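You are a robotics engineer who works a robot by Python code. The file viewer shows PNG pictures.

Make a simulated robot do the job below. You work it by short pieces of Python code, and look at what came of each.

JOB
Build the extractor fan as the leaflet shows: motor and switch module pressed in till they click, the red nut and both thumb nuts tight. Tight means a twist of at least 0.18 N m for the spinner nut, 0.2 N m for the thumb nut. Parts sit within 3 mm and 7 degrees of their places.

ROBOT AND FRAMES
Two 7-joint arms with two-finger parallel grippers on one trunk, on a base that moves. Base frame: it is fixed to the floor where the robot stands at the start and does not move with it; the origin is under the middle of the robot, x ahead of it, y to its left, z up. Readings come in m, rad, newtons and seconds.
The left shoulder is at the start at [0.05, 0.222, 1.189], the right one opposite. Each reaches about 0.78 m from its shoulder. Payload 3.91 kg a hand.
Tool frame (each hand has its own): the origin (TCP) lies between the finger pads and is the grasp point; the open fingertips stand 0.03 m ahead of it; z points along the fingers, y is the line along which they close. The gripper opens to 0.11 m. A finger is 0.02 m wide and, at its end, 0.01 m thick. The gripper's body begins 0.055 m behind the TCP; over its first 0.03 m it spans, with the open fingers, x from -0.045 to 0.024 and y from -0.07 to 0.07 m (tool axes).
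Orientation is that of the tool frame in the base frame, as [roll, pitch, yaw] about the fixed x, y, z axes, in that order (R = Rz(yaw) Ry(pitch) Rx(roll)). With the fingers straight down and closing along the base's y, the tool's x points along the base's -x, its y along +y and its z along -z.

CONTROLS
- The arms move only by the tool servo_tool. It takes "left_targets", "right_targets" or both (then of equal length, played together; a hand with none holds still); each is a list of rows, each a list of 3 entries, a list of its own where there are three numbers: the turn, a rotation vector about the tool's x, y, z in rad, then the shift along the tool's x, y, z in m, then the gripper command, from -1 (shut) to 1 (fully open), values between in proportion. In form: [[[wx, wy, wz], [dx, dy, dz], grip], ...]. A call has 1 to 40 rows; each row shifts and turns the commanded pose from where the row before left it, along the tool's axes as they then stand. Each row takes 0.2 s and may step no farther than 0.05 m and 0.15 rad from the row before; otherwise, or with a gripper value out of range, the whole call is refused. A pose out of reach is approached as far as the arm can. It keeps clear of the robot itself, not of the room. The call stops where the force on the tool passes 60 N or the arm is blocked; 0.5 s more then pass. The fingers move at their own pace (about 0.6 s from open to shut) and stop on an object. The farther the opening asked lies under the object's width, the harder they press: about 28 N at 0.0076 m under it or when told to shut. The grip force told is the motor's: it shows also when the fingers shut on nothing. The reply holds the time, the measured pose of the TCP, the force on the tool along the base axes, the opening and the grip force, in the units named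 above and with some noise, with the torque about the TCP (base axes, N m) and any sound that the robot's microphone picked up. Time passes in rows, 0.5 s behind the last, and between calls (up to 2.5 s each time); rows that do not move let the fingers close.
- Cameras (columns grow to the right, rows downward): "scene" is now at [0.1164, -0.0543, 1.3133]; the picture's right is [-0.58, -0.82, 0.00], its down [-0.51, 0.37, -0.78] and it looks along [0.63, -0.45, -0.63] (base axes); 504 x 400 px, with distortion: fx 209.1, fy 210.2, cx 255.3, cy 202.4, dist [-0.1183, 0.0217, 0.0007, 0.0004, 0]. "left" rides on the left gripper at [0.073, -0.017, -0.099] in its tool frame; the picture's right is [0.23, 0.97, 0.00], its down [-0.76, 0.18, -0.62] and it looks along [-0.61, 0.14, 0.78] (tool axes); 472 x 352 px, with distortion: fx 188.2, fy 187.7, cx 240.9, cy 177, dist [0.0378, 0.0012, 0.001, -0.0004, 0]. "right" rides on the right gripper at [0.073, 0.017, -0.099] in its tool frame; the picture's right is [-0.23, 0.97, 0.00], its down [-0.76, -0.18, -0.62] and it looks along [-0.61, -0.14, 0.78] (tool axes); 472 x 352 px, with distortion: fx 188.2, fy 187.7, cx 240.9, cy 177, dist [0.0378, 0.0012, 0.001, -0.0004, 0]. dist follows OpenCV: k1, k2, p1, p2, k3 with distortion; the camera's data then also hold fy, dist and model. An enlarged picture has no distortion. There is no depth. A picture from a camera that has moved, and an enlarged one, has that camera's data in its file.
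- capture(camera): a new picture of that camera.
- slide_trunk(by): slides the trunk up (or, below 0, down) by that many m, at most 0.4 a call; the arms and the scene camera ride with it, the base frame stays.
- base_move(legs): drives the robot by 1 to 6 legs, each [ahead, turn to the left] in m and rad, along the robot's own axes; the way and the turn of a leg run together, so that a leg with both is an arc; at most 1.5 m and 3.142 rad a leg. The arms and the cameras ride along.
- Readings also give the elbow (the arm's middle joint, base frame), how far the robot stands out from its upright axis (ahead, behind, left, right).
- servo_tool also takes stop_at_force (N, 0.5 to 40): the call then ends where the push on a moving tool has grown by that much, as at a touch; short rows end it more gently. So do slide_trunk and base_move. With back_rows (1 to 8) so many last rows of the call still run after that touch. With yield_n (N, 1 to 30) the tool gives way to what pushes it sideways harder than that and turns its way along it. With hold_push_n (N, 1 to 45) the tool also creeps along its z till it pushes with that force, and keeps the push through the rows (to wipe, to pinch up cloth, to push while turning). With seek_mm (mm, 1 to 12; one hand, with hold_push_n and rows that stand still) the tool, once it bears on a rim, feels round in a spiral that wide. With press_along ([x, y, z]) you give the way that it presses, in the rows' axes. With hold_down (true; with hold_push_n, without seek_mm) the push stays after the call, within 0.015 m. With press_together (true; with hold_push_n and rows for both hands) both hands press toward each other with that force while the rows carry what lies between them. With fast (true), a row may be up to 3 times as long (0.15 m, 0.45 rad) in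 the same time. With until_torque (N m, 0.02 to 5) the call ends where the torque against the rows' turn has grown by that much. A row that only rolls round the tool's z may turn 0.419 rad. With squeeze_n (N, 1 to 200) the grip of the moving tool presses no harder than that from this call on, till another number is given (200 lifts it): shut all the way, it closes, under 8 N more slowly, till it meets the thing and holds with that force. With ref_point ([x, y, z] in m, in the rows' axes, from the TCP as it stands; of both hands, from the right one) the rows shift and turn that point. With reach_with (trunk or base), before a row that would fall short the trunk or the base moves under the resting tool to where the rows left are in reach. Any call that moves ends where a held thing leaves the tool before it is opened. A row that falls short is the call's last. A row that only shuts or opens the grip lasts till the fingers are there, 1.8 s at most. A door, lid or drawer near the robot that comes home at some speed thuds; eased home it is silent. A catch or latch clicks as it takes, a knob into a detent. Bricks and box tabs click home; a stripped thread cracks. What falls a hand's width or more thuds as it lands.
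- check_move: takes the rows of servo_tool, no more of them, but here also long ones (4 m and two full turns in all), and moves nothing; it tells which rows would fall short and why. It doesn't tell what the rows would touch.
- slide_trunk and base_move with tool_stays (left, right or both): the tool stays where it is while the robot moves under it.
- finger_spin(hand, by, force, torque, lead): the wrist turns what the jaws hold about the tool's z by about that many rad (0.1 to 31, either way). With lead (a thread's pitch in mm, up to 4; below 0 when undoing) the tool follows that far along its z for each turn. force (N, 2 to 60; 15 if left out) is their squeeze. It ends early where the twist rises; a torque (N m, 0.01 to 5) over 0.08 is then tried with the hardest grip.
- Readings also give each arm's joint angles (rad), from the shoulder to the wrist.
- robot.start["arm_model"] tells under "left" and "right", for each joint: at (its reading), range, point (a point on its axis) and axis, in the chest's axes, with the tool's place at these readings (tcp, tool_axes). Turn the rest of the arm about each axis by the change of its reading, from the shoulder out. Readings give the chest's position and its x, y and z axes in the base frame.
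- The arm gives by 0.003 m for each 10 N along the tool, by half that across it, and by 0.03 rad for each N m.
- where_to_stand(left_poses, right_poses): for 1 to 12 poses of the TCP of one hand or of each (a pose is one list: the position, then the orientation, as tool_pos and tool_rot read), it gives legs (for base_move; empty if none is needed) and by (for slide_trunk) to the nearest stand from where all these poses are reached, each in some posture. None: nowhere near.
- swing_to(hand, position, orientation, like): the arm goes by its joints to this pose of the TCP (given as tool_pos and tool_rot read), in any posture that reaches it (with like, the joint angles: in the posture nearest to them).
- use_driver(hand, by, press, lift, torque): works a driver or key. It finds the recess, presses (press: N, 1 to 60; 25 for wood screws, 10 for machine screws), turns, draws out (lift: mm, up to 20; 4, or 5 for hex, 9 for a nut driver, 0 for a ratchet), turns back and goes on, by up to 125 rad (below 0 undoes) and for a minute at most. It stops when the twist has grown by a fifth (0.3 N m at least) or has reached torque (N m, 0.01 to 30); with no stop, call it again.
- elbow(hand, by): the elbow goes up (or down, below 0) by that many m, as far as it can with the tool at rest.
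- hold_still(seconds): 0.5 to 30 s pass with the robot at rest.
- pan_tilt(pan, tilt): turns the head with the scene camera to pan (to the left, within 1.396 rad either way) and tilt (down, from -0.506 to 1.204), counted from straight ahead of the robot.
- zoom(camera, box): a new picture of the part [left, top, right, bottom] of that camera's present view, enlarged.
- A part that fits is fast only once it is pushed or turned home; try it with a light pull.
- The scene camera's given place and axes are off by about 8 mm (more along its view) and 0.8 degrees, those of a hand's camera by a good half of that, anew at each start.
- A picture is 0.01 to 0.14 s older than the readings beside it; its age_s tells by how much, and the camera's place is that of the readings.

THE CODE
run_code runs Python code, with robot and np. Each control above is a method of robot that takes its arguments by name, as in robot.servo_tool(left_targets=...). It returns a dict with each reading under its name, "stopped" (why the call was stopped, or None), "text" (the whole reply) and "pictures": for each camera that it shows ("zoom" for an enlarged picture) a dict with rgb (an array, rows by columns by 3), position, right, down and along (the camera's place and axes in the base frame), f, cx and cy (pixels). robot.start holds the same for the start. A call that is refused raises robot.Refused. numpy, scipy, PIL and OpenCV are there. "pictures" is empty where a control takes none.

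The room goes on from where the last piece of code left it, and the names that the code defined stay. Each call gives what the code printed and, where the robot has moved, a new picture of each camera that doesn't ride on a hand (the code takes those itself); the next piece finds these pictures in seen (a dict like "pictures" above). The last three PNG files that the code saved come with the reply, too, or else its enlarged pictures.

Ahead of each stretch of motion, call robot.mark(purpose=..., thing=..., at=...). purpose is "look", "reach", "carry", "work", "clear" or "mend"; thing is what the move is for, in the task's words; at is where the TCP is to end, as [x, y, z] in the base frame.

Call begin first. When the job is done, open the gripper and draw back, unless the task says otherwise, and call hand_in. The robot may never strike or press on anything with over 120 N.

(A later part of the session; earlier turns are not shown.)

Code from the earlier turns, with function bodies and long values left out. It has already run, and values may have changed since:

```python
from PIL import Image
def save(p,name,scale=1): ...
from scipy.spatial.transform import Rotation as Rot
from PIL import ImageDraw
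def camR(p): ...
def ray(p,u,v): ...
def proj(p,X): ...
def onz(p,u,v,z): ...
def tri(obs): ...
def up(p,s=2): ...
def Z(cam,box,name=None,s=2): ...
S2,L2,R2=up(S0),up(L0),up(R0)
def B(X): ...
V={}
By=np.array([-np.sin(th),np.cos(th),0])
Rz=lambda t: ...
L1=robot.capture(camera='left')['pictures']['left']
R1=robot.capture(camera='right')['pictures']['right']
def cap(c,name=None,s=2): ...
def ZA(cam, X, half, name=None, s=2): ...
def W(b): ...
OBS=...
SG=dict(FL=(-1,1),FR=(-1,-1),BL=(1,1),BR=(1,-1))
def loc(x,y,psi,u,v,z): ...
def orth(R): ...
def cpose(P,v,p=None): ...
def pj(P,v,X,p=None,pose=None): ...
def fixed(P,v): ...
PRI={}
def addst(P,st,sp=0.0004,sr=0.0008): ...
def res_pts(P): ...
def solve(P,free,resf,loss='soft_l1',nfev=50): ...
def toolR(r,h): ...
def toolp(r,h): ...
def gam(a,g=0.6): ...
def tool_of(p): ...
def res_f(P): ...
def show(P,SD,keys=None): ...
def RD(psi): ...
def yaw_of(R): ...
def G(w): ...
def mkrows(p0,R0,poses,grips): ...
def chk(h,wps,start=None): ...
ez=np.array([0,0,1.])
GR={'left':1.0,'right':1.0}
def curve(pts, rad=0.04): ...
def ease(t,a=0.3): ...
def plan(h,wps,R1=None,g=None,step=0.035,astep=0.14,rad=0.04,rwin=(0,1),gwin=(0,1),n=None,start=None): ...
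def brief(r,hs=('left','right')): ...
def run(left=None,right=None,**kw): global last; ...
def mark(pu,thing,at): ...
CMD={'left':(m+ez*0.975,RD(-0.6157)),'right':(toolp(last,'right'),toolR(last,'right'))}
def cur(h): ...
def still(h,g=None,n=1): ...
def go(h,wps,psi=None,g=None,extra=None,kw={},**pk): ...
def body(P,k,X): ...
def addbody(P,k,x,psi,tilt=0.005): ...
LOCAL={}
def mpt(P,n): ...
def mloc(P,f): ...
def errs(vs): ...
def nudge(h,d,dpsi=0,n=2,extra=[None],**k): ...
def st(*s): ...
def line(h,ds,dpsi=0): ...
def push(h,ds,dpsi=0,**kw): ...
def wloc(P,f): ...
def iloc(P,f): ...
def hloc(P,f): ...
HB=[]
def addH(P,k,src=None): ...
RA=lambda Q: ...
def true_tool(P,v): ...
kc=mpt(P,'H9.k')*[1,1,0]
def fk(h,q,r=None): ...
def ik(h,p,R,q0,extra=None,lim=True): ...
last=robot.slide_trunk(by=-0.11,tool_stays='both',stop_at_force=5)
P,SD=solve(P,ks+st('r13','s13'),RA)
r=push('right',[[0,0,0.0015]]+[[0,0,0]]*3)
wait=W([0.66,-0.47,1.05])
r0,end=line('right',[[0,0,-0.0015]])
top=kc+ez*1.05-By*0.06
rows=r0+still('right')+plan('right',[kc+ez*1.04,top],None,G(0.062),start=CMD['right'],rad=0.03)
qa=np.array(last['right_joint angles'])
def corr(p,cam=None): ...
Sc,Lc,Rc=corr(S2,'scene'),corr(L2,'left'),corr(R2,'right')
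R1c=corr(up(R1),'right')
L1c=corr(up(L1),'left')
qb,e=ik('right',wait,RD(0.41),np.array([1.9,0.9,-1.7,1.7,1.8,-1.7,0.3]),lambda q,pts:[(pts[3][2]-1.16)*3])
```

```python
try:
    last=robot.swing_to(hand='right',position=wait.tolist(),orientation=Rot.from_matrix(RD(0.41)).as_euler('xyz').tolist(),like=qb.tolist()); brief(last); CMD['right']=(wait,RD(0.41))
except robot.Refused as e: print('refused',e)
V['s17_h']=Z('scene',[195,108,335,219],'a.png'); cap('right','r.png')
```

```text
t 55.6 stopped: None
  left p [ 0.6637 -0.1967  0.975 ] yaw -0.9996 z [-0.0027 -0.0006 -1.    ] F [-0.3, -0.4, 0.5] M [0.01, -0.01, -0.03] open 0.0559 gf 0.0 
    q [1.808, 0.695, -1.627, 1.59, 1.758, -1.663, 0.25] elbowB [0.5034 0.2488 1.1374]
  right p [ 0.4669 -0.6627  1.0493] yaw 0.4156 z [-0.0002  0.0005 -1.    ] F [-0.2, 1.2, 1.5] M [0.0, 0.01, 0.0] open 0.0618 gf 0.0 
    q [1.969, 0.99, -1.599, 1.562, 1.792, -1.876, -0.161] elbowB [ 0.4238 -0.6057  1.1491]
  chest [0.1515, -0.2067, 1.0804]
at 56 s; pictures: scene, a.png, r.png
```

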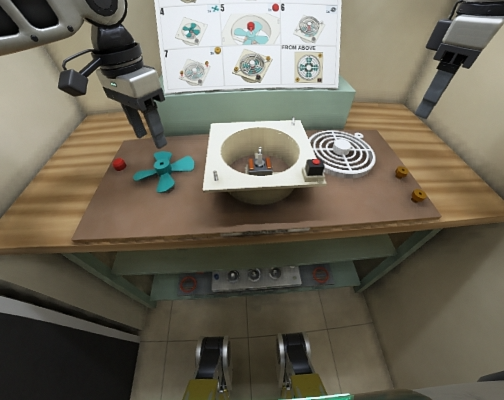

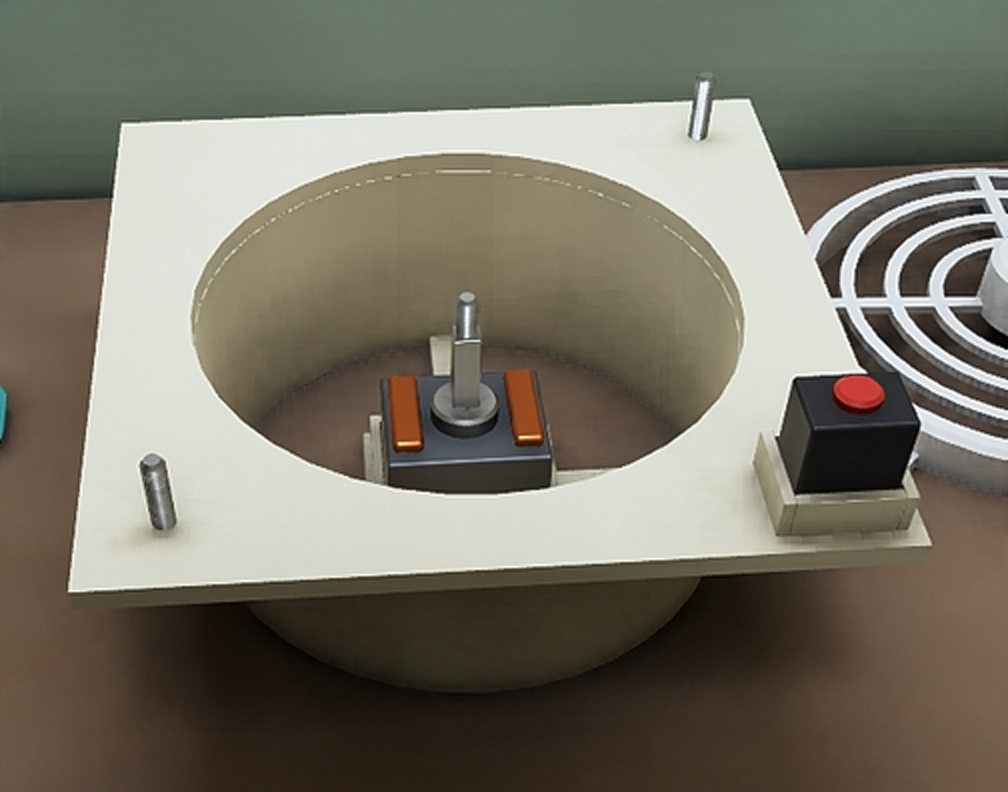

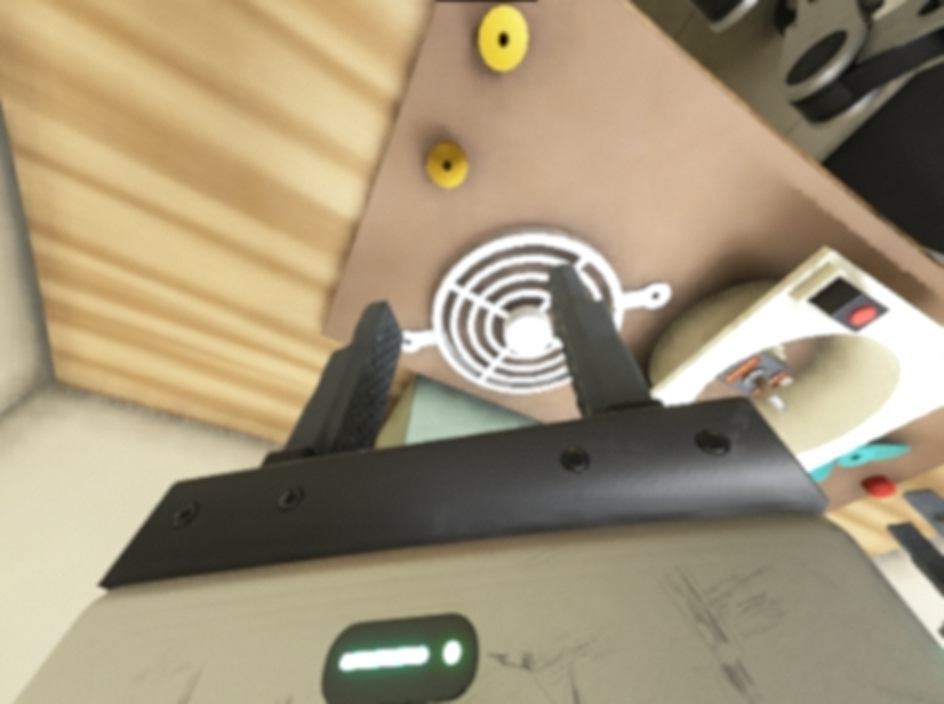

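```python
kh=addH(P,'H17','H9'); addst(P,'s17'); ks=addbody(P,'W17',kc+ez*0.932,P['H9psi']-np.pi/2,tilt=0.002)
OBS['s17_h']={'H17.hFL':(69,592),'H17.hFR':(932,546),'H17.hBL':(122,124),'H17.hBR':(750,99),'H17.kFL':(781,504),'H17.kFR':(920,497),'H17.kBL':(761,433),'H17.tFL':(150,459),'H17.tBR':(705,75),'H17.tip':(466,297),'H17.mFL':(385,464),'H17.mFR':(552,457),'H17.mBL':(380,378),'H17.mBR':(537,371),
 'W17.mFR':(810,428),'W17.mBR':(921,422),'W17.mFL':(793,377),'W17.mBL':(899,372),'W17.btn':(859,391)}
P,SD=solve(P,kh+ks+st('s17'),RA); show(P,SD); print(mpt(P,'H17.k'))
q=fixed(P,'s17_h'); hc=mpt(P,'H17.c')*[1,1,0]
def onplane(p,u,v,X0,n):
    o,d=ray(p,u,v); return o+d*((X0-o)@n)/(d@n)
Hx=Rz(P['H17psi'])[:,0]
print('sq top',onplane(q,467,342,hc-Hx*0.004,Hx),'sq bottom',onplane(q,465,407,hc-Hx*0.004,Hx),'tip',onplane(q,466,297,hc,Hx), 'btn',onplane(q,859,391,mpt(P,'H17.k'),Hx))
print('duct r',[np.linalg.norm(onz(q,u,v,P['hz'])-mpt(P,'H17.c')) for u,v in [(191,320),(744,320),(470,153),(470,494)]])
imp=np.array([P['I0x'],P['I0y'],0])
mark('reach','impeller',imp+ez*0.9035)
go('left',[imp+ez*0.9035],step=0.02,extra=[None])
print(cur('left'))
V['l18_i']=ZA('left',imp+ez*0.88,80,'a.png'); V['s18_i']=ZA('scene',imp+ez*0.88,42,'b.png')
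```

```text
H17x 0.5685±0.0005; H17y -0.3871±0.0005; H17z 0.9319±0.0000; H17psi -0.3176±0.0015; H17a -0.0001±0.0005; H17b 0.0000±0.0005; W17x 0.4619±0.0021; W17y -0.4339±0.0020; W17z 0.9367±0.0022; W17psi -1.9012±0.0125; W17a -0.0001±0.0020; W17b 0.0004±0.0020
[ 0.4656 -0.4375  0.9426]
sq top [ 0.5647 -0.3858  0.9218] sq bottom [ 0.5647 -0.3857  0.8985] tip [ 0.5686 -0.3869  0.9339] btn [ 0.4656 -0.4375  0.9642]
duct r [np.float64(0.07520014869833812), np.float64(0.07531432197747501), np.float64(0.07514320620444687), np.float64(0.07527014440926232)]
rows 7
t 57.1 stopped: None
  left p [ 0.6631 -0.1962  0.905 ] yaw -0.9996 z [-0.0025 -0.0028 -1.    ] F [0.8, -0.3, 0.2] M [-0.01, -0.01, 0.04] open 0.0559 gf 0.1 
    q [1.698, 0.709, -1.7, 1.634, 1.667, -1.52, 0.265] elbowB [0.5018 0.2532 1.1056]
  >> left joints allow a turn about the tool's z of: [3.142, -2.793]
  chest [0.1506, -0.2051, 1.0791]
(array([ 0.6624, -0.1964,  0.9038]), array([[-0.5383,  0.8427, -0.0016],
       [ 0.8427,  0.5383,  0.0007],
       [ 0.0014, -0.0009, -1.    ]]))
at 57 s; pictures: scene, a.png, b.png
```

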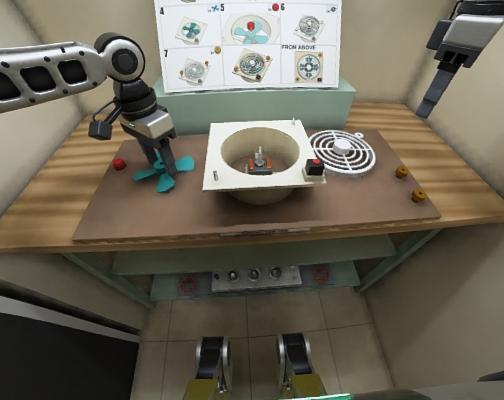

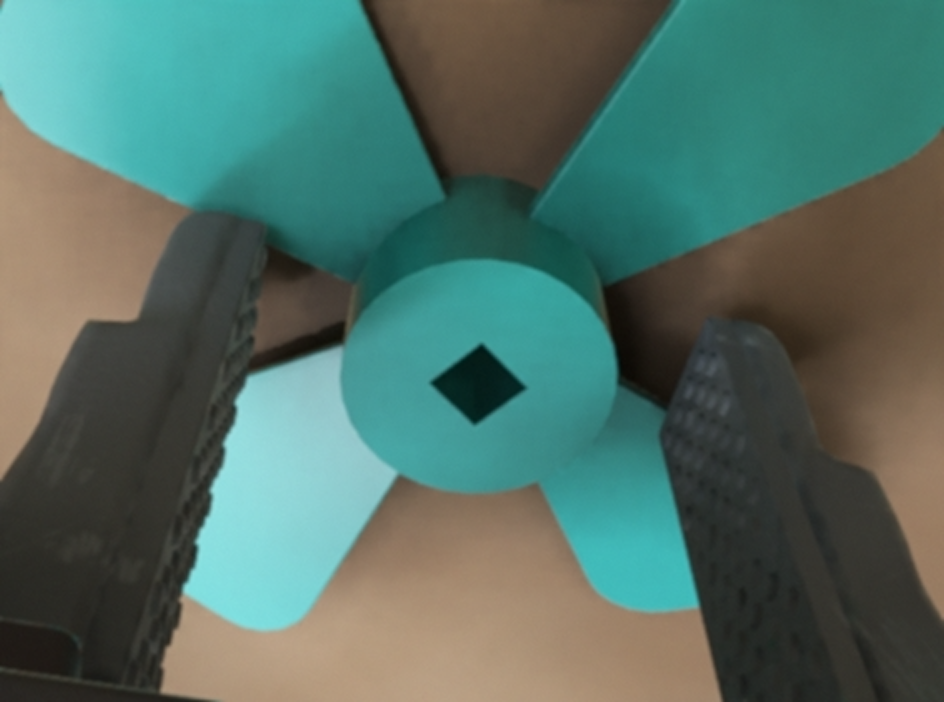

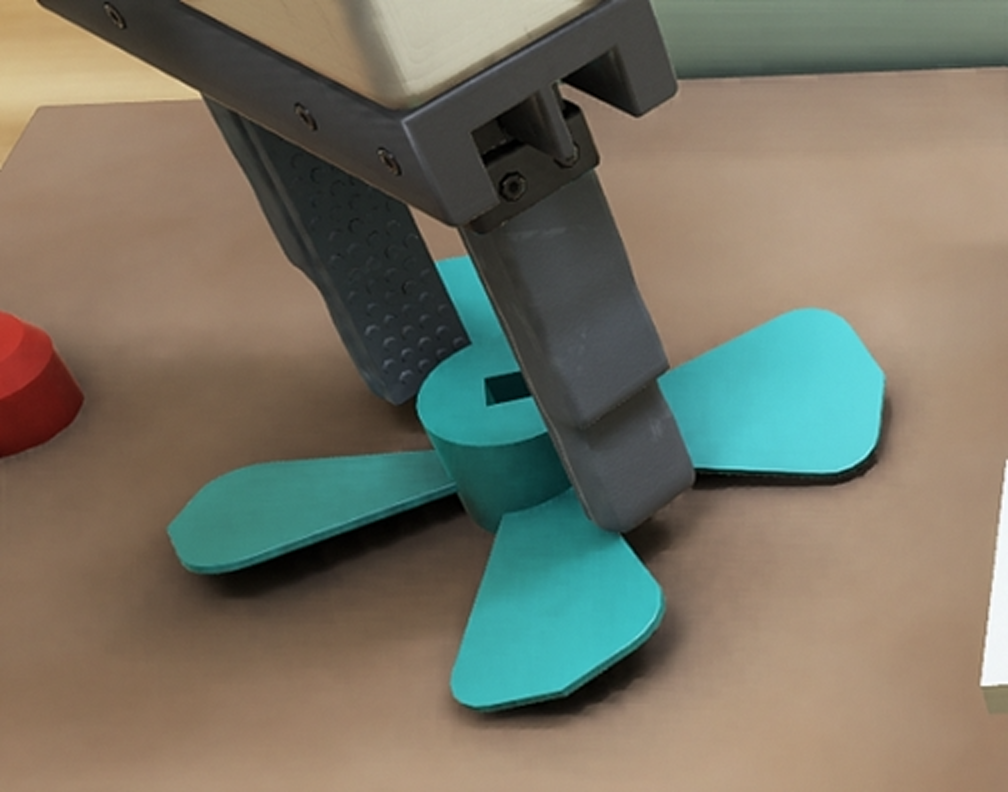

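```python
run(left=still('left',-1.0))
V['l19_i']=ZA('left',imp+ez*0.88,80,'c.png')
assert 0.031<last['left_opening']<0.036
mark('carry','impeller',hc+ez*0.942)
go('left',[imp+ez*1.02,hc+ez*1.02,hc+ez*0.988],-1.0-0.268,rad=[0.04,0.03],rwin=(0.2,0.9),step=0.03,extra=[None])
V['l20_i']=ZA('left',hc+ez*0.945,140,'a.png'); V['s20_i']=Z('scene',[195,108,335,219],'b.png'); V['r20_i']=ZA('right',hc+ez*0.94,80,'c.png')
```

```text
t 57.9 stopped: None
  left p [ 0.6647 -0.1957  0.9034] yaw -0.9996 z [-0.0008 -0.0017 -1.    ] F [-0.6, -0.2, -0.5] M [-0.02, 0.02, -0.03] open 0.0324 gf 28.3 
    q [1.698, 0.709, -1.7, 1.635, 1.663, -1.518, 0.267] elbowB [0.5061 0.2542 1.1086]
  >> left_mean force: [0.42, 0.05, 0.6]
  >> right_mean force: [-0.03, 0.04, -0.32]
  >> left joints allow a turn about the tool's z of: [3.142, -2.793]
  chest [0.1506, -0.205, 1.0791]
rows 17
t 61.5 stopped: None
  left p [ 0.5697 -0.3871  0.9897] yaw -1.2656 z [-0.0012  0.0017 -1.    ] F [0.3, 1.2, -0.4] M [-0.04, 0.02, -0.01] open 0.0324 gf 27.9 
    q [1.812, 0.11, -1.571, 1.321, 1.801, -1.656, 0.305] elbowB [0.5526 0.0868 1.1499]
  >> left joints allow a turn about the tool's z of: [3.316, -2.793]
  chest [0.1516, -0.2053, 1.0798]
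at 61 s; pictures: scene, a.png, b.png, c.png
```

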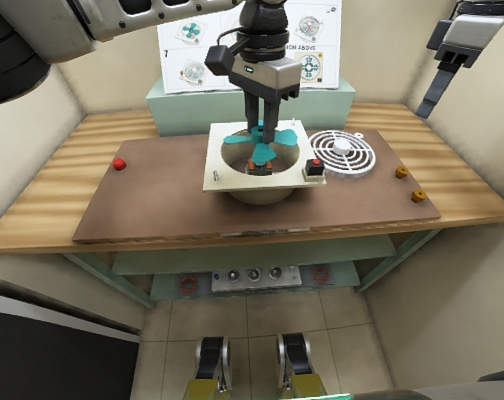

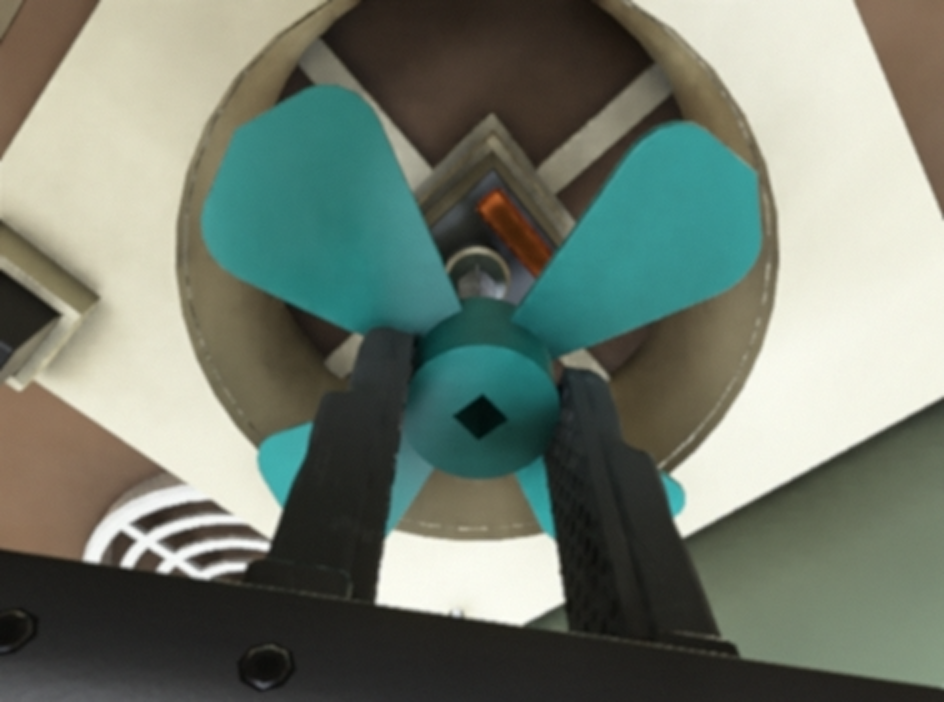

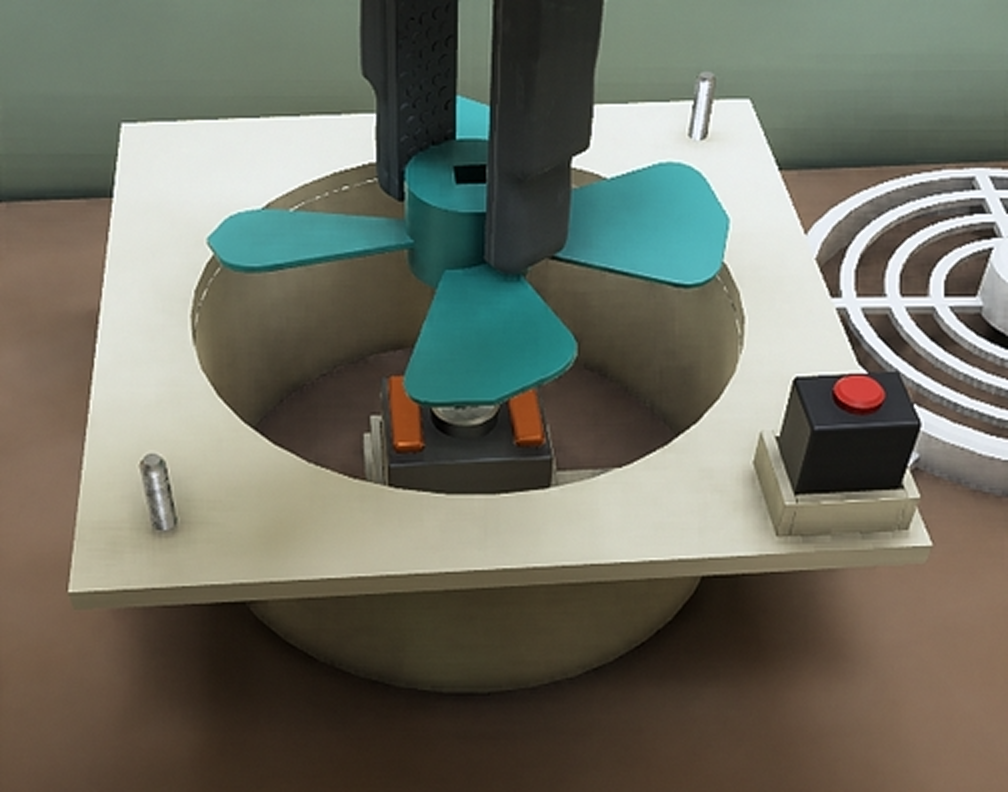

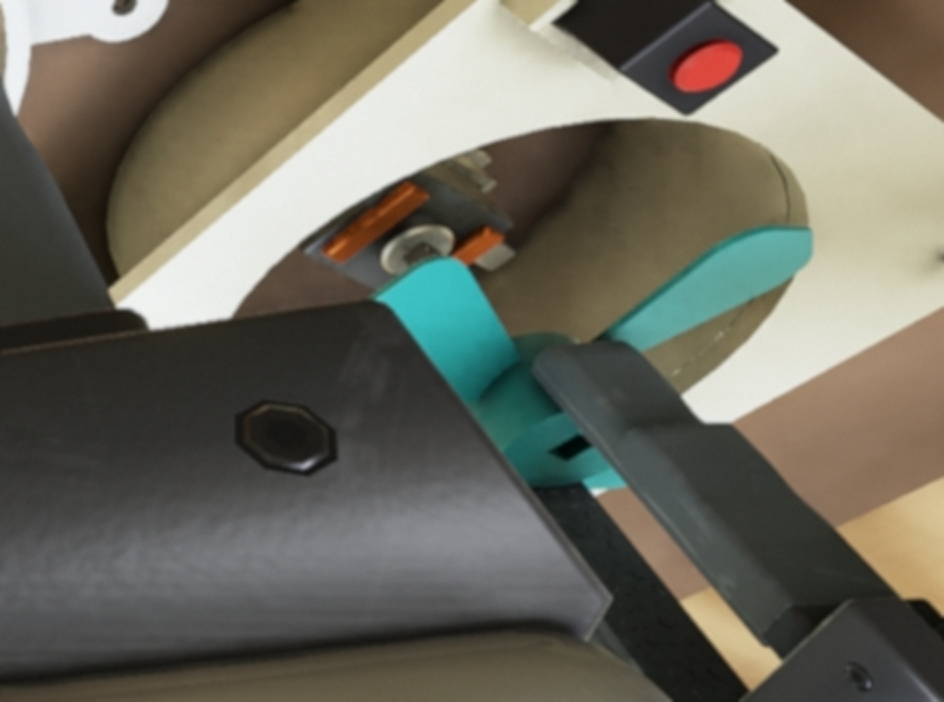

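```python
from scipy.ndimage import map_coordinates, gaussian_filter
EDG={}
def circ(k,rad,z,t0=0,t1=360,n=60,c=lambda P:(0,0)):
    t=np.radians(np.linspace(t0,t1,n,endpoint=False))
    def f(P,dt=0):
        r_=P[rad] if isinstance(rad,str) else rad; z_=z(P) if callable(z) else (P[z] if isinstance(z,str) else z); cx,cy=c(P)
        return body(P,k,np.c_[cx+r_*np.cos(t+dt),cy+r_*np.sin(t+dt),np.full(n,z_)])
    return f
def seg(a,b,n=30,lo=0.03,hi=0.97):
    t=np.linspace(lo,hi,n)[:,None]
    return lambda P,dt=0: mpt(P,a)*(1-t-dt)+mpt(P,b)*(t+dt)
def detect(P,v,f,win=6,thr=3.0):
    p=V[v]
    if '_g' not in p: p['_g']=gaussian_filter(p['rgb'].astype(np.float32),(1.2,1.2,0))
    uv=pj(P,v,f(P)); tg=pj(P,v,f(P,1e-3))-uv; tg/=np.linalg.norm(tg,axis=1)[:,None]; nr=np.c_[-tg[:,1],tg[:,0]]
    s=np.arange(-win-1,win+1.01,0.25); H,Wd=p['_g'].shape[:2]
    prof=0
    for o in (-2,0,2):
        xy=uv[:,None]+nr[:,None]*s[None,:,None]+o*tg[:,None]
        prof=prof+np.stack([map_coordinates(p['_g'][...,c],[xy[...,1],xy[...,0]],order=1,mode='nearest') for c in range(3)],-1)/3
    g=np.linalg.norm(prof[:,8:]-prof[:,:-8],axis=-1)/2; ss=s[4:-4]; j=g.argmax(1)
    ok=(g.max(1)>thr)&(j>0)&(j<len(ss)-1)&(uv[:,0]>win)&(uv[:,0]<Wd-win)&(uv[:,1]>win)&(uv[:,1]<H-win)
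    return dict(f=f,uv=uv+nr*ss[j][:,None],nr=nr,ok=ok)
def res_e(P,vs):
    r=[np.zeros(0)]
    for v in vs:
        if v not in EDG: continue
        po=cpose(P,v)
        for e in EDG[v]: r.append((((pj(P,v,e['f'](P),pose=po)-e['uv'])*e['nr']).sum(1))[e['ok']]/1.5)
    return np.concatenate(r)
def res_v(P,vs):
    r=[np.zeros(0)]
    for v in vs:
        o=OBS.get(v)
        if o: r.append((pj(P,v,np.array([mpt(P,n) for n in o]))-np.array(list(o.values()))).ravel()/1.2)
    return np.concatenate(r)
def fit(free,curves,vs=(),wins=(8,4,3),thr=3.0,more=None):
    global P,SD
    vs=list(dict.fromkeys(list(curves)+list(vs)))
    rf=lambda Q:np.concatenate([res_v(Q,vs),res_e(Q,vs),[(Q[k+'z']-Q['hz'])/0.00005 for k in HB],[] if more is None else more(Q)])
    for v in curves: EDG.pop(v,None)
    if len(res_v(P,vs)):
        P_=dict(P); loose=[k for k in free if k not in PRI]
        P,SD=solve(P,free,lambda Q:np.r_[rf(Q),[(Q[k]-P_[k])/(0.1 if k.endswith('psi') else 0.01) for k in loose]])
    for w in wins:
        for v,fs in curves.items(): EDG[v]=[detect(P,v,f,w,thr) for f in fs]
        P,SD=solve(P,free,rf,loss='cauchy')
    show(P,SD); print('edge rms',np.sqrt(np.mean(res_e(P,vs)**2))*1.5)
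def draw(v,name,extra=(),g=1.0):
    im=Image.fromarray(gam(V[v]['rgb'],g)); d=ImageDraw.Draw(im)
    for e in EDG.get(v,[]):
        for (x,y),ok in zip(pj(P,v,e['f'](P)),e['ok']): d.ellipse([x-1,y-1,x+1,y+1],fill=(255,0,255) if ok else (0,0,255))
    for f in extra:
        for x,y in pj(P,v,f(P)): d.ellipse([x-1,y-1,x+1,y+1],fill=(0,255,0))
    for n in OBS.get(v,{}):
        x,y=pj(P,v,mpt(P,n))[0]; d.line([x-5,y,x+5,y],fill=(255,255,0)); d.line([x,y-5,x,y+5],fill=(255,255,0))
    im.save(name)
P.update(hr=0.0752,ir=0.017,ibr=0.069,ibz=-0.0172); PRI.update(hr=(0.0752,0.0003),ir=(0.017,0.0002),ibr=(0.069,0.0005),ibz=(-0.0172,0.0005))
def hcurves(k): return [circ(k,'hr',0,n=90)]+[seg(k+'.h'+a,k+'.h'+b) for a,b in (('FL','FR'),('FR','BR'),('BR','BL'),('BL','FL'))]
def iloc(P,f):
    if f=='c': return [0,0,0]
    if f[0]=='t': return np.r_[np.array(dict(F=(-1,0),B=(1,0),L=(0,1),R=(0,-1))[f[1]])*P['ibr'],P['ibz']]
    a,b=SG[f[1:]]; return [a*P['iq'],b*P['iq'],0]
LOCAL['I']=iloc
ki=addbody(P,'I20',hc+ez*0.969,P['H17psi'],tilt=0.02); addst(P,'l20',0.0007,0.0012); addst(P,'s20')
OBS['l20_i']={'I20.tF':(238,128),'I20.tL':(757,173),'I20.qFR':(453,416),'I20.qFL':(481,393),'I20.qBL':(507,418),'I20.qBR':(478,439)}
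OBS['s20_i']={'I20.tL':(207,241),'I20.tF':(498,399),'I20.tR':(729,219),'I20.qFL':(455,184),'I20.qBL':(453,166),**{k:v for k,v in OBS['s17_h'].items() if k[:5] in('H17.h','H17.k') or k in('H17.tFL','H17.tBR')}}
fit(ki+kh+st('l20','s20','s17')+['hr','ir','ibr','ibz'],{'l20_i':hcurves('H17')+[circ('I20','ir',0)],'s20_i':hcurves('H17')+[circ('I20','ir',0,20,170,25)],'s17_h':hcurves('H17')},wins=(5,3))
print('need',mpt(P,'H17.tip')-body(P,'I20',[0,0,-0.024]),P['H17psi']-P['I20psi'])
draw('l20_i','a.png');draw('s20_i','b.png')
```

```text
I20x 0.5696±0.0002; I20y -0.3877±0.0002; I20z 0.9701±0.0002; I20psi -0.3325±0.0033; I20a -0.0039±0.0044; I20b 0.0101±0.0051; H17x 0.5684±0.0002; H17y -0.3871±0.0002; H17z 0.9319±0.0000; H17psi -0.3167±0.0007; H17a -0.0003±0.0005; H17b 0.0001±0.0004; hr 0.0752±0.0000; ir 0.0169±0.0001; ibr 0.0688±0.0002; ibz -0.0162±0.0003
edge rms 0.5183102655483345
need [-0.001   0.001  -0.0127] 0.015833090071080747
at 61 s; pictures: a.png, b.png
```

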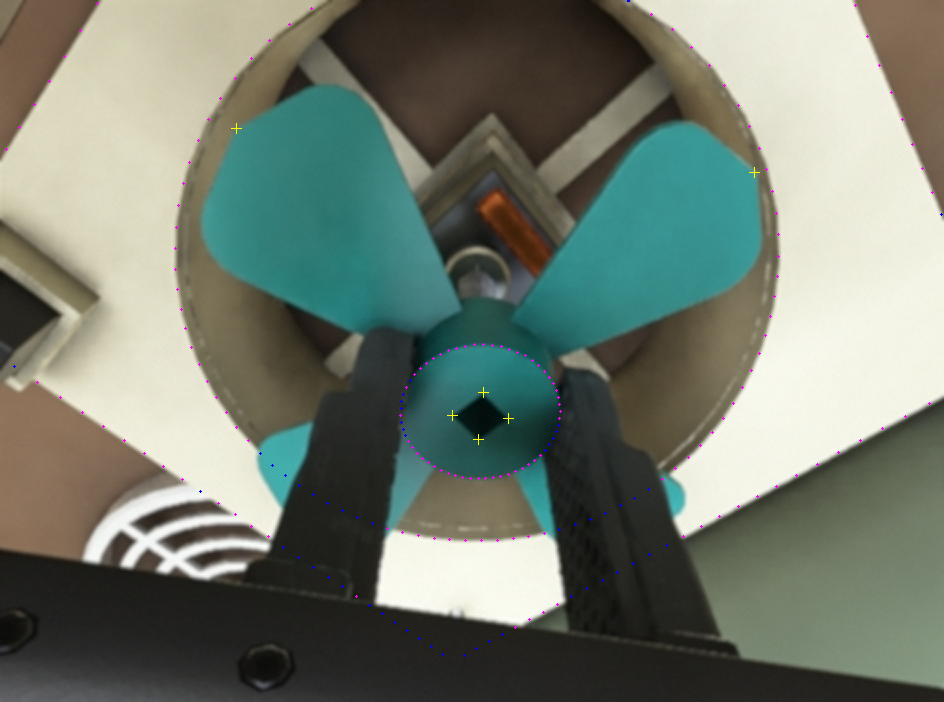

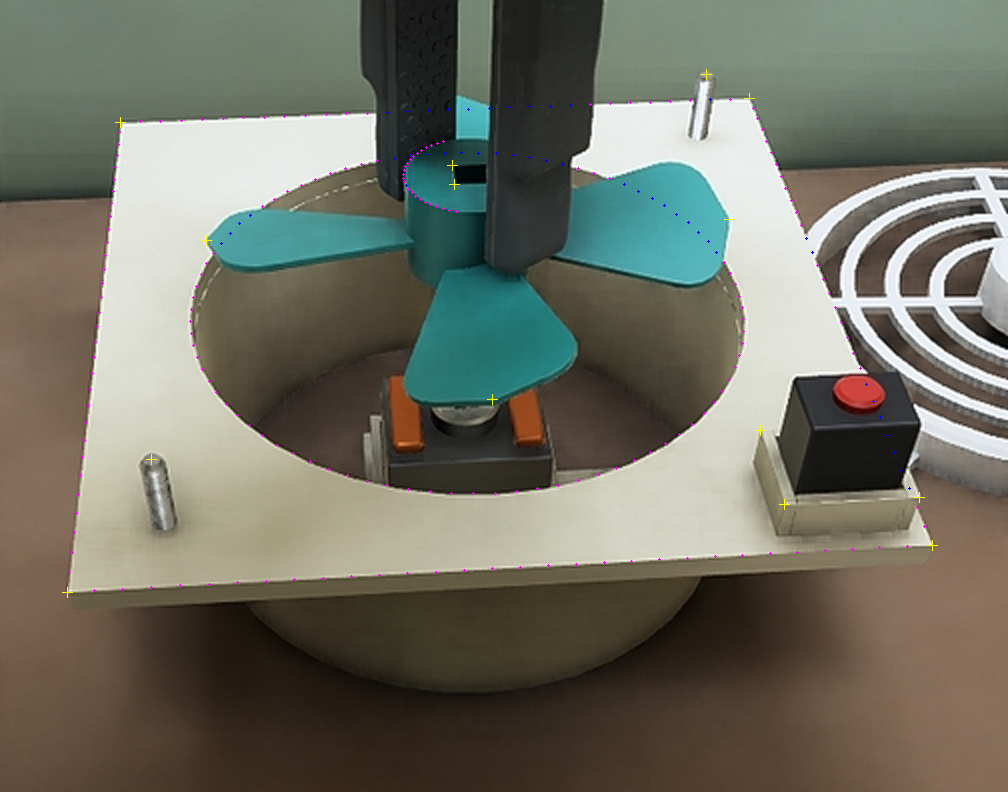

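```python
r=push('left',[[-0.001,0.0009,-0.004]]+[[0,0,-0.0045]]*3+[[0,0,-0.003],[0,0,0]],0.008,stop_at_force=3)
V['l21_i']=ZA('left',hc+ez*0.925,140); V['s21_i']=Z('scene',[195,108,335,219])
def carry_body(src,dst,vsrc,vdst,tilt=0.02):
    # the held body keeps its place in the hand camera
    o0,R0=cpose(P,vsrc); o1,R1=cpose(P,vdst); c=o1+R1@R0.T@(body(P,src,[0,0,0])-o0)
    ks=addbody(P,dst,c,P[src+'psi']+Rot.from_matrix(R1@R0.T).as_rotvec()[2],tilt); P[dst+'a'],P[dst+'b']=P[src+'a'],P[src+'b']
    a,b=V[vsrc],V[vdst]
    OBS[vdst]={n.replace(src+'.',dst+'.'):((u-a['cx'])/a['f']*b['f']+b['cx'],(w-a['cy'])/a['f']*b['f']+b['cy']) for n,(u,w) in OBS.get(vsrc,{}).items() if n.startswith(src+'.')}
    return ks
addst(P,'l21',0.0007,0.0012); addst(P,'s21'); ki=carry_body('I20','I21','l20_i','l21_i')
fit(ki+st('l21','s21'),{'l21_i':hcurves('H17')+[circ('I21','ir',0)],'s21_i':hcurves('H17')+[circ('I21','ir',0,20,170,25)]},wins=(8,5,3))
print('need',mpt(P,'H17.tip')-body(P,'I21',[0,0,-0.024]),P['H17psi']-P['I21psi'])
draw('l21_i','a.png');draw('s21_i','b.png')
```

```text
t 62.9 stopped: None
  left p [ 0.5676 -0.3847  0.9689] yaw -1.2556 z [-0.0028  0.0001 -1.    ] F [0.3, 0.6, -0.9] M [0.01, 0.01, -0.02] open 0.0324 gf 28.0 
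    q [1.794, 0.124, -1.613, 1.363, 1.792, -1.606, 0.332] elbowB [0.555  0.0913 1.1462]
  >> left joints allow a turn about the tool's z of: [3.316, -3.142]
  chest [0.1516, -0.2053, 1.0801]
I21x 0.5671±0.0001; I21y -0.3859±0.0001; I21z 0.9491±0.0002; I21psi -0.3222±0.0037; I21a 0.0071±0.0053; I21b 0.0016±0.0063
edge rms 0.5482580208856092
need [ 0.0013 -0.0011  0.0084] 0.005487247031427944
at 63 s; pictures: scene, a.png, b.png
```

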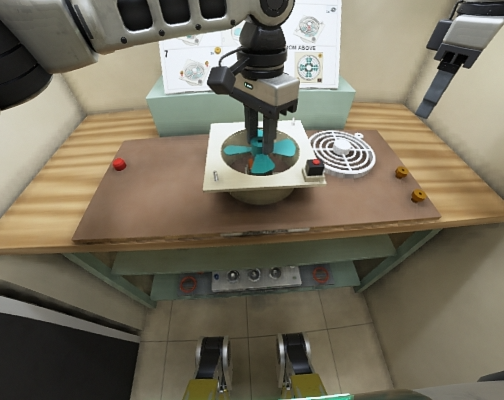

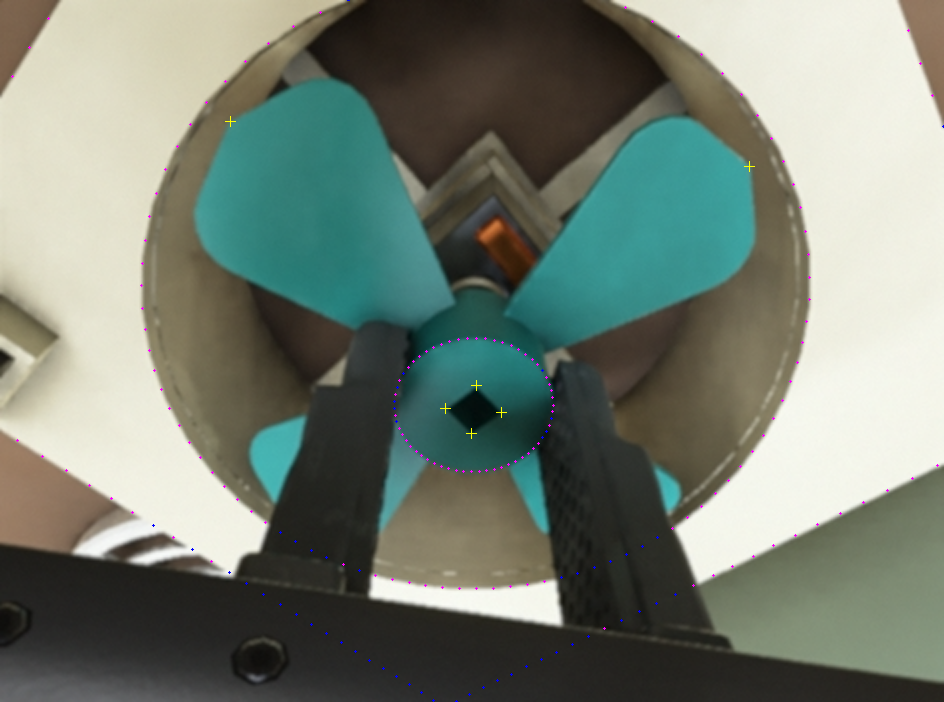

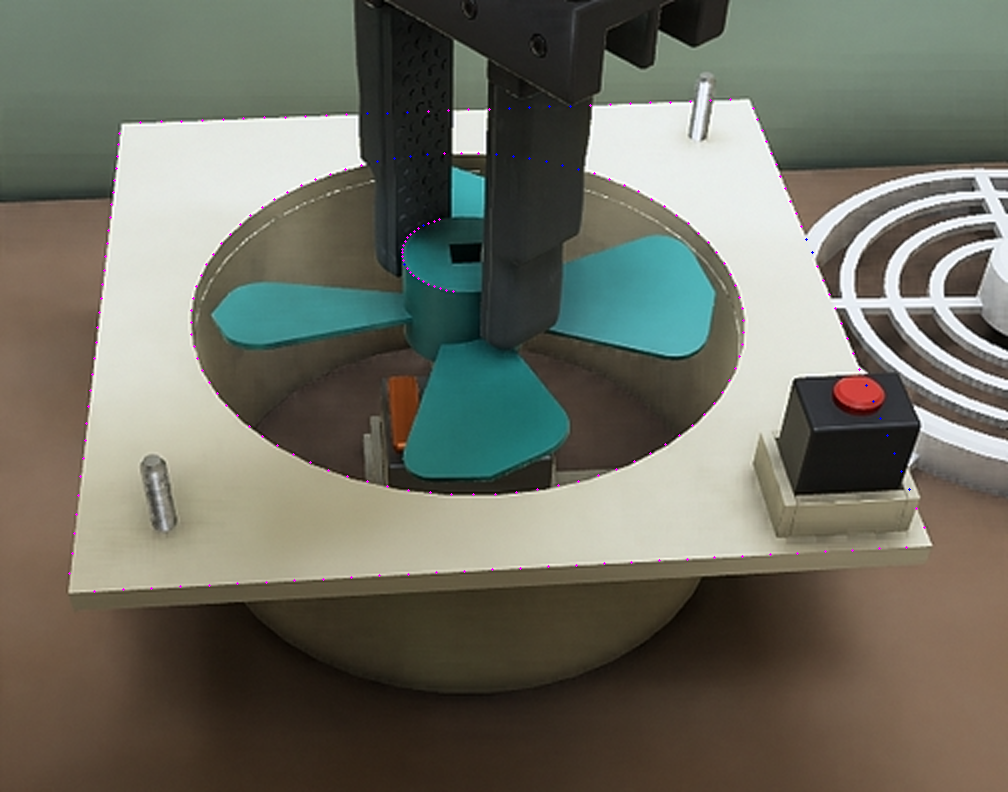

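```python
r=push('left',[[0.0011,-0.0009,-0.0005],[0,0,-0.001],[0,0,-0.002],[0,0,-0.002]]+[[0,0,-0.003]]*9,0.003,stop_at_force=4)
V['l22_i']=ZA('left',hc+ez*0.915,140); V['s22_i']=Z('scene',[195,108,335,219])
addst(P,'l22',0.0007,0.0012); addst(P,'s22'); ki=carry_body('I21','I22','l21_i','l22_i')
fit(ki+st('l22','s22'),{'l22_i':hcurves('H17')+[circ('I22','ir',0)],'s22_i':hcurves('H17')+[circ('I22','ir',0,20,170,25)]},wins=(8,5,3))
print('need',mpt(P,'H17.tip')-body(P,'I22',[0,0,-0.024]),P['H17psi']-P['I22psi'])
draw('l22_i','a.png');draw('s22_i','b.png')
```

```text
t 66.1 stopped: stopped in row 13 (left hand): the force on the tool changed by as much as was asked; the commanded pose now lies on the row's line, as far along as the tool got
  left p [ 0.5685 -0.3873  0.9424] yaw -1.2556 z [-0.0028  0.0001 -1.    ] F [-0.1, 0.4, 0.4] M [0.02, -0.03, 0.0] open 0.0324 gf 28.4 
    q [1.744, 0.124, -1.634, 1.377, 1.751, -1.566, 0.339] elbowB [0.5578 0.0935 1.1294]
  >> left joints allow a turn about the tool's z of: [3.316, -3.142]
  >> stopped in row 13 (left hand): the force on the tool changed by as much as was asked; the commanded pose now lies on the row's line, as far along as the tool got
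  chest [0.1516, -0.2053, 1.08]
I22x 0.5680±0.0001; I22y -0.3872±0.0001; I22z 0.9221±0.0002; I22psi -0.3237±0.0038; I22a 0.0020±0.0057; I22b 0.0024±0.0066
edge rms 0.5623660103432253
need [0.0004 0.0003 0.0353] 0.007056257971566671
at 66 s; pictures: scene, a.png, b.png
```

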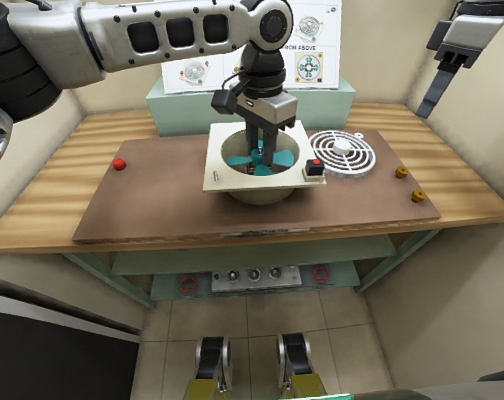

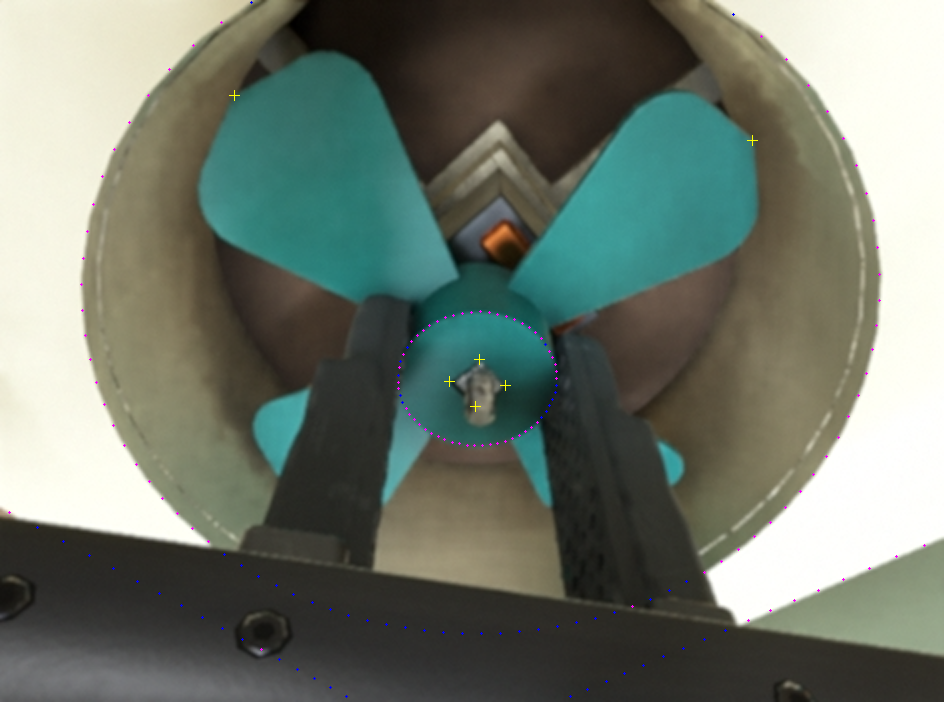

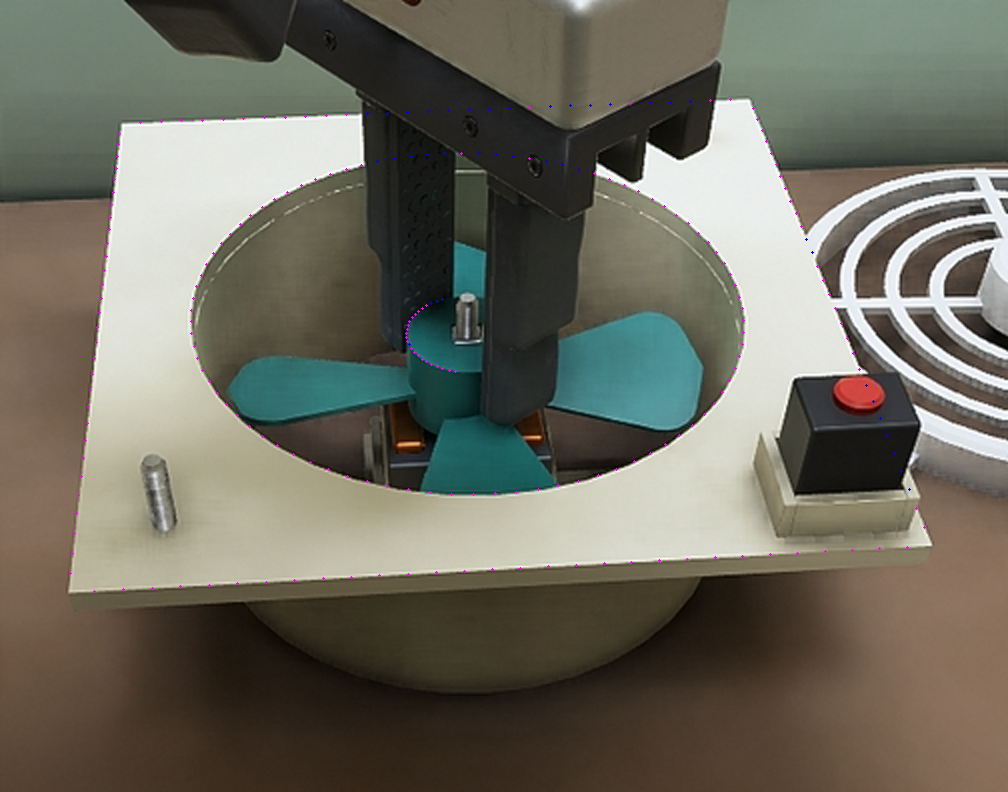

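```python
red=mpt(P,'red')*[1,1,0]
mark('clear','impeller',hc+ez*1.01)
GR['left']=G(0.052)
rows=still('left')+plan('left',[hc+ez*1.015,red+ez*1.015,red+ez*0.945],RD(-1.0),start=CMD['left'],rad=[0.04,0.06],rwin=(0.25,0.95))
print(robot.check_move(left_targets=rows)['text'])
run(left=rows[:1])
mark('reach','red nut',red+ez*0.893)
run(left=rows[1:]+still('left')); CMD['left']=(red+ez*0.945,RD(-1.0))
print(cur('left')[0]-CMD['left'][0])
V['l23_n']=ZA('left',red+ez*0.87,45,'a.png'); V['s23_n']=ZA('scene',red+ez*0.88,42,'b.png')
```

```text
every row is in reach
t 66.6 stopped: None
  left p [ 0.5693 -0.3854  0.9422] yaw -1.2556 z [-0.0028  0.0001 -1.    ] F [-0.1, -0.3, 1.5] M [0.01, 0.0, 0.0] open 0.0522 gf 0.1 
    q [1.745, 0.129, -1.634, 1.384, 1.749, -1.566, 0.342] elbowB [0.5575 0.0911 1.1282]
  >> left_mean force: [0.48, -0.06, 0.81]
  >> right_mean force: [0.32, 0.33, 0.14]
  >> left joints allow a turn about the tool's z of: [3.316, -3.142]
  chest [0.1516, -0.2053, 1.0801]
t 70.5 stopped: None
  left p [ 0.7266 -0.0933  0.9434] yaw -1.0036 z [-0.0026  0.0031 -1.    ] F [-0.2, -1.0, -0.9] M [-0.03, 0.02, 0.01] open 0.0522 gf 0.0 
    q [1.738, 0.885, -1.644, 1.457, 1.67, -1.644, -0.08] elbowB [0.4686 0.2928 1.1121]
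  >> left joints allow a turn about the tool's z of: [2.793, -2.967]
  chest [0.1515, -0.2053, 1.0798]
[-0.0007  0.0003 -0.0011]
at 71 s; pictures: scene, a.png, b.png
```

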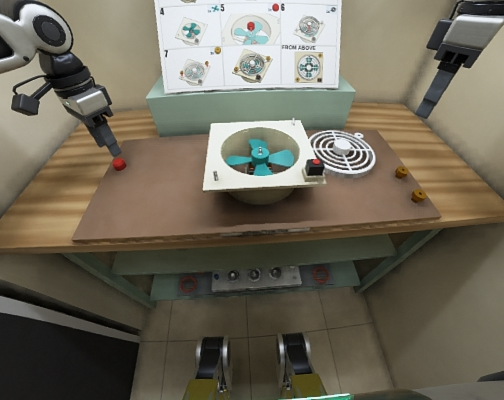

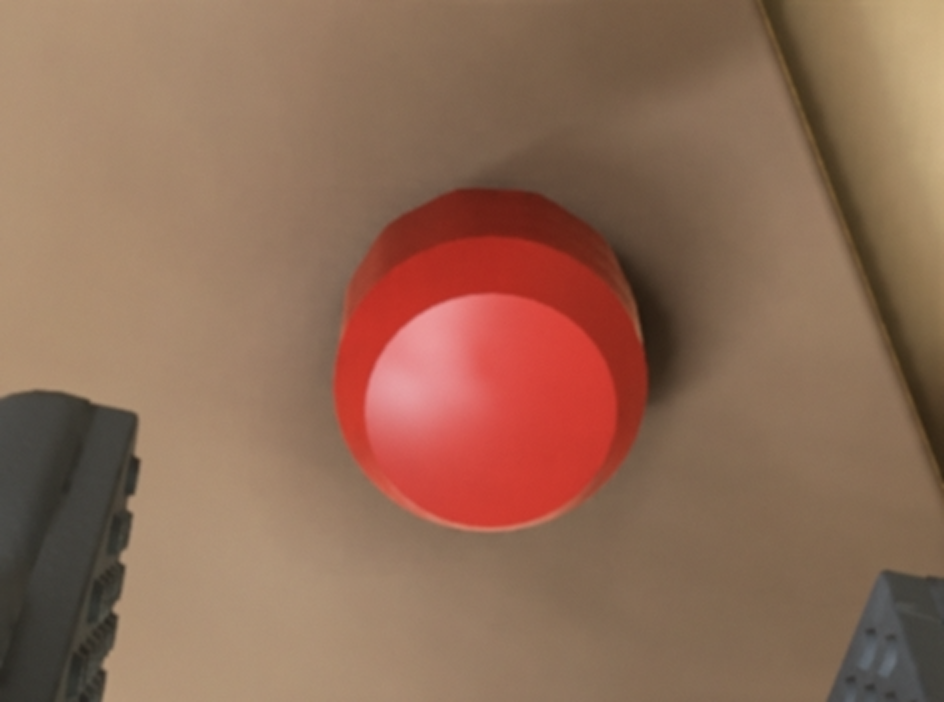

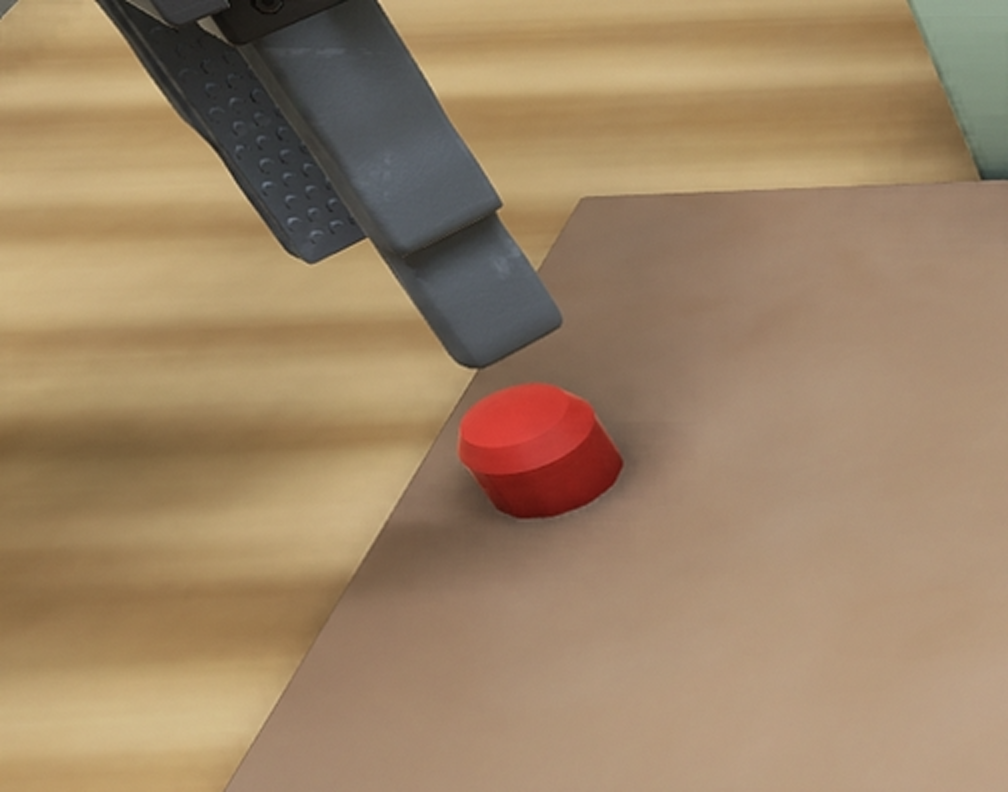

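```python
LOCAL['N']=lambda P,f:[0,0,0]
P.update(nr0=0.0112,nr1=0.014,nz1=-0.004,nz2=-0.018)
kn=addbody(P,'N23',red+ez*0.878,0,tilt=0.0005); PRI['N23psi']=(0,0.001); addst(P,'l23',0.0007,0.0012); addst(P,'s23')
OBS['l23_n']={'N23.c':(491,413)}; OBS['s23_n']={'N23.c':(516,415),'matBL':(582,198)}
fit(kn+st('l23','s23')+['nr0','nr1','nz1'],{'l23_n':[circ('N23','nr0',0),circ('N23','nr1','nz1')],'s23_n':[circ('N23','nr0',0),circ('N23','nr1','nz1',100,300,40)]},wins=(10,5,3),thr=1.5)
draw('l23_n','a.png');draw('s23_n','b.png')
q=fixed(P,'l23_n')
for u,v in [(386,226),(457,188),(535,193),(603,239)]:
    x=onz(q,u,v,P['matz'])-mpt(P,'N23.c'); print(np.hypot(*x[:2]),np.degrees(np.arctan2(x[1],x[0])))
print(true_tool(P,'l23_n')[0]-CMD['left'][0])
```

```text
nr0 0.0110±0.0000; nr1 0.0141±0.0001; nz1 -0.0050±0.0001
edge rms 0.446605772036537
0.013868607909651899 178.63799658799869
0.013932825887679618 147.779771891055
0.013798800546336481 118.14487075204389
0.01376751633983006 85.9772235065121
[-0.001   0.0008 -0.0014]
at 71 s; pictures: a.png, b.png
```

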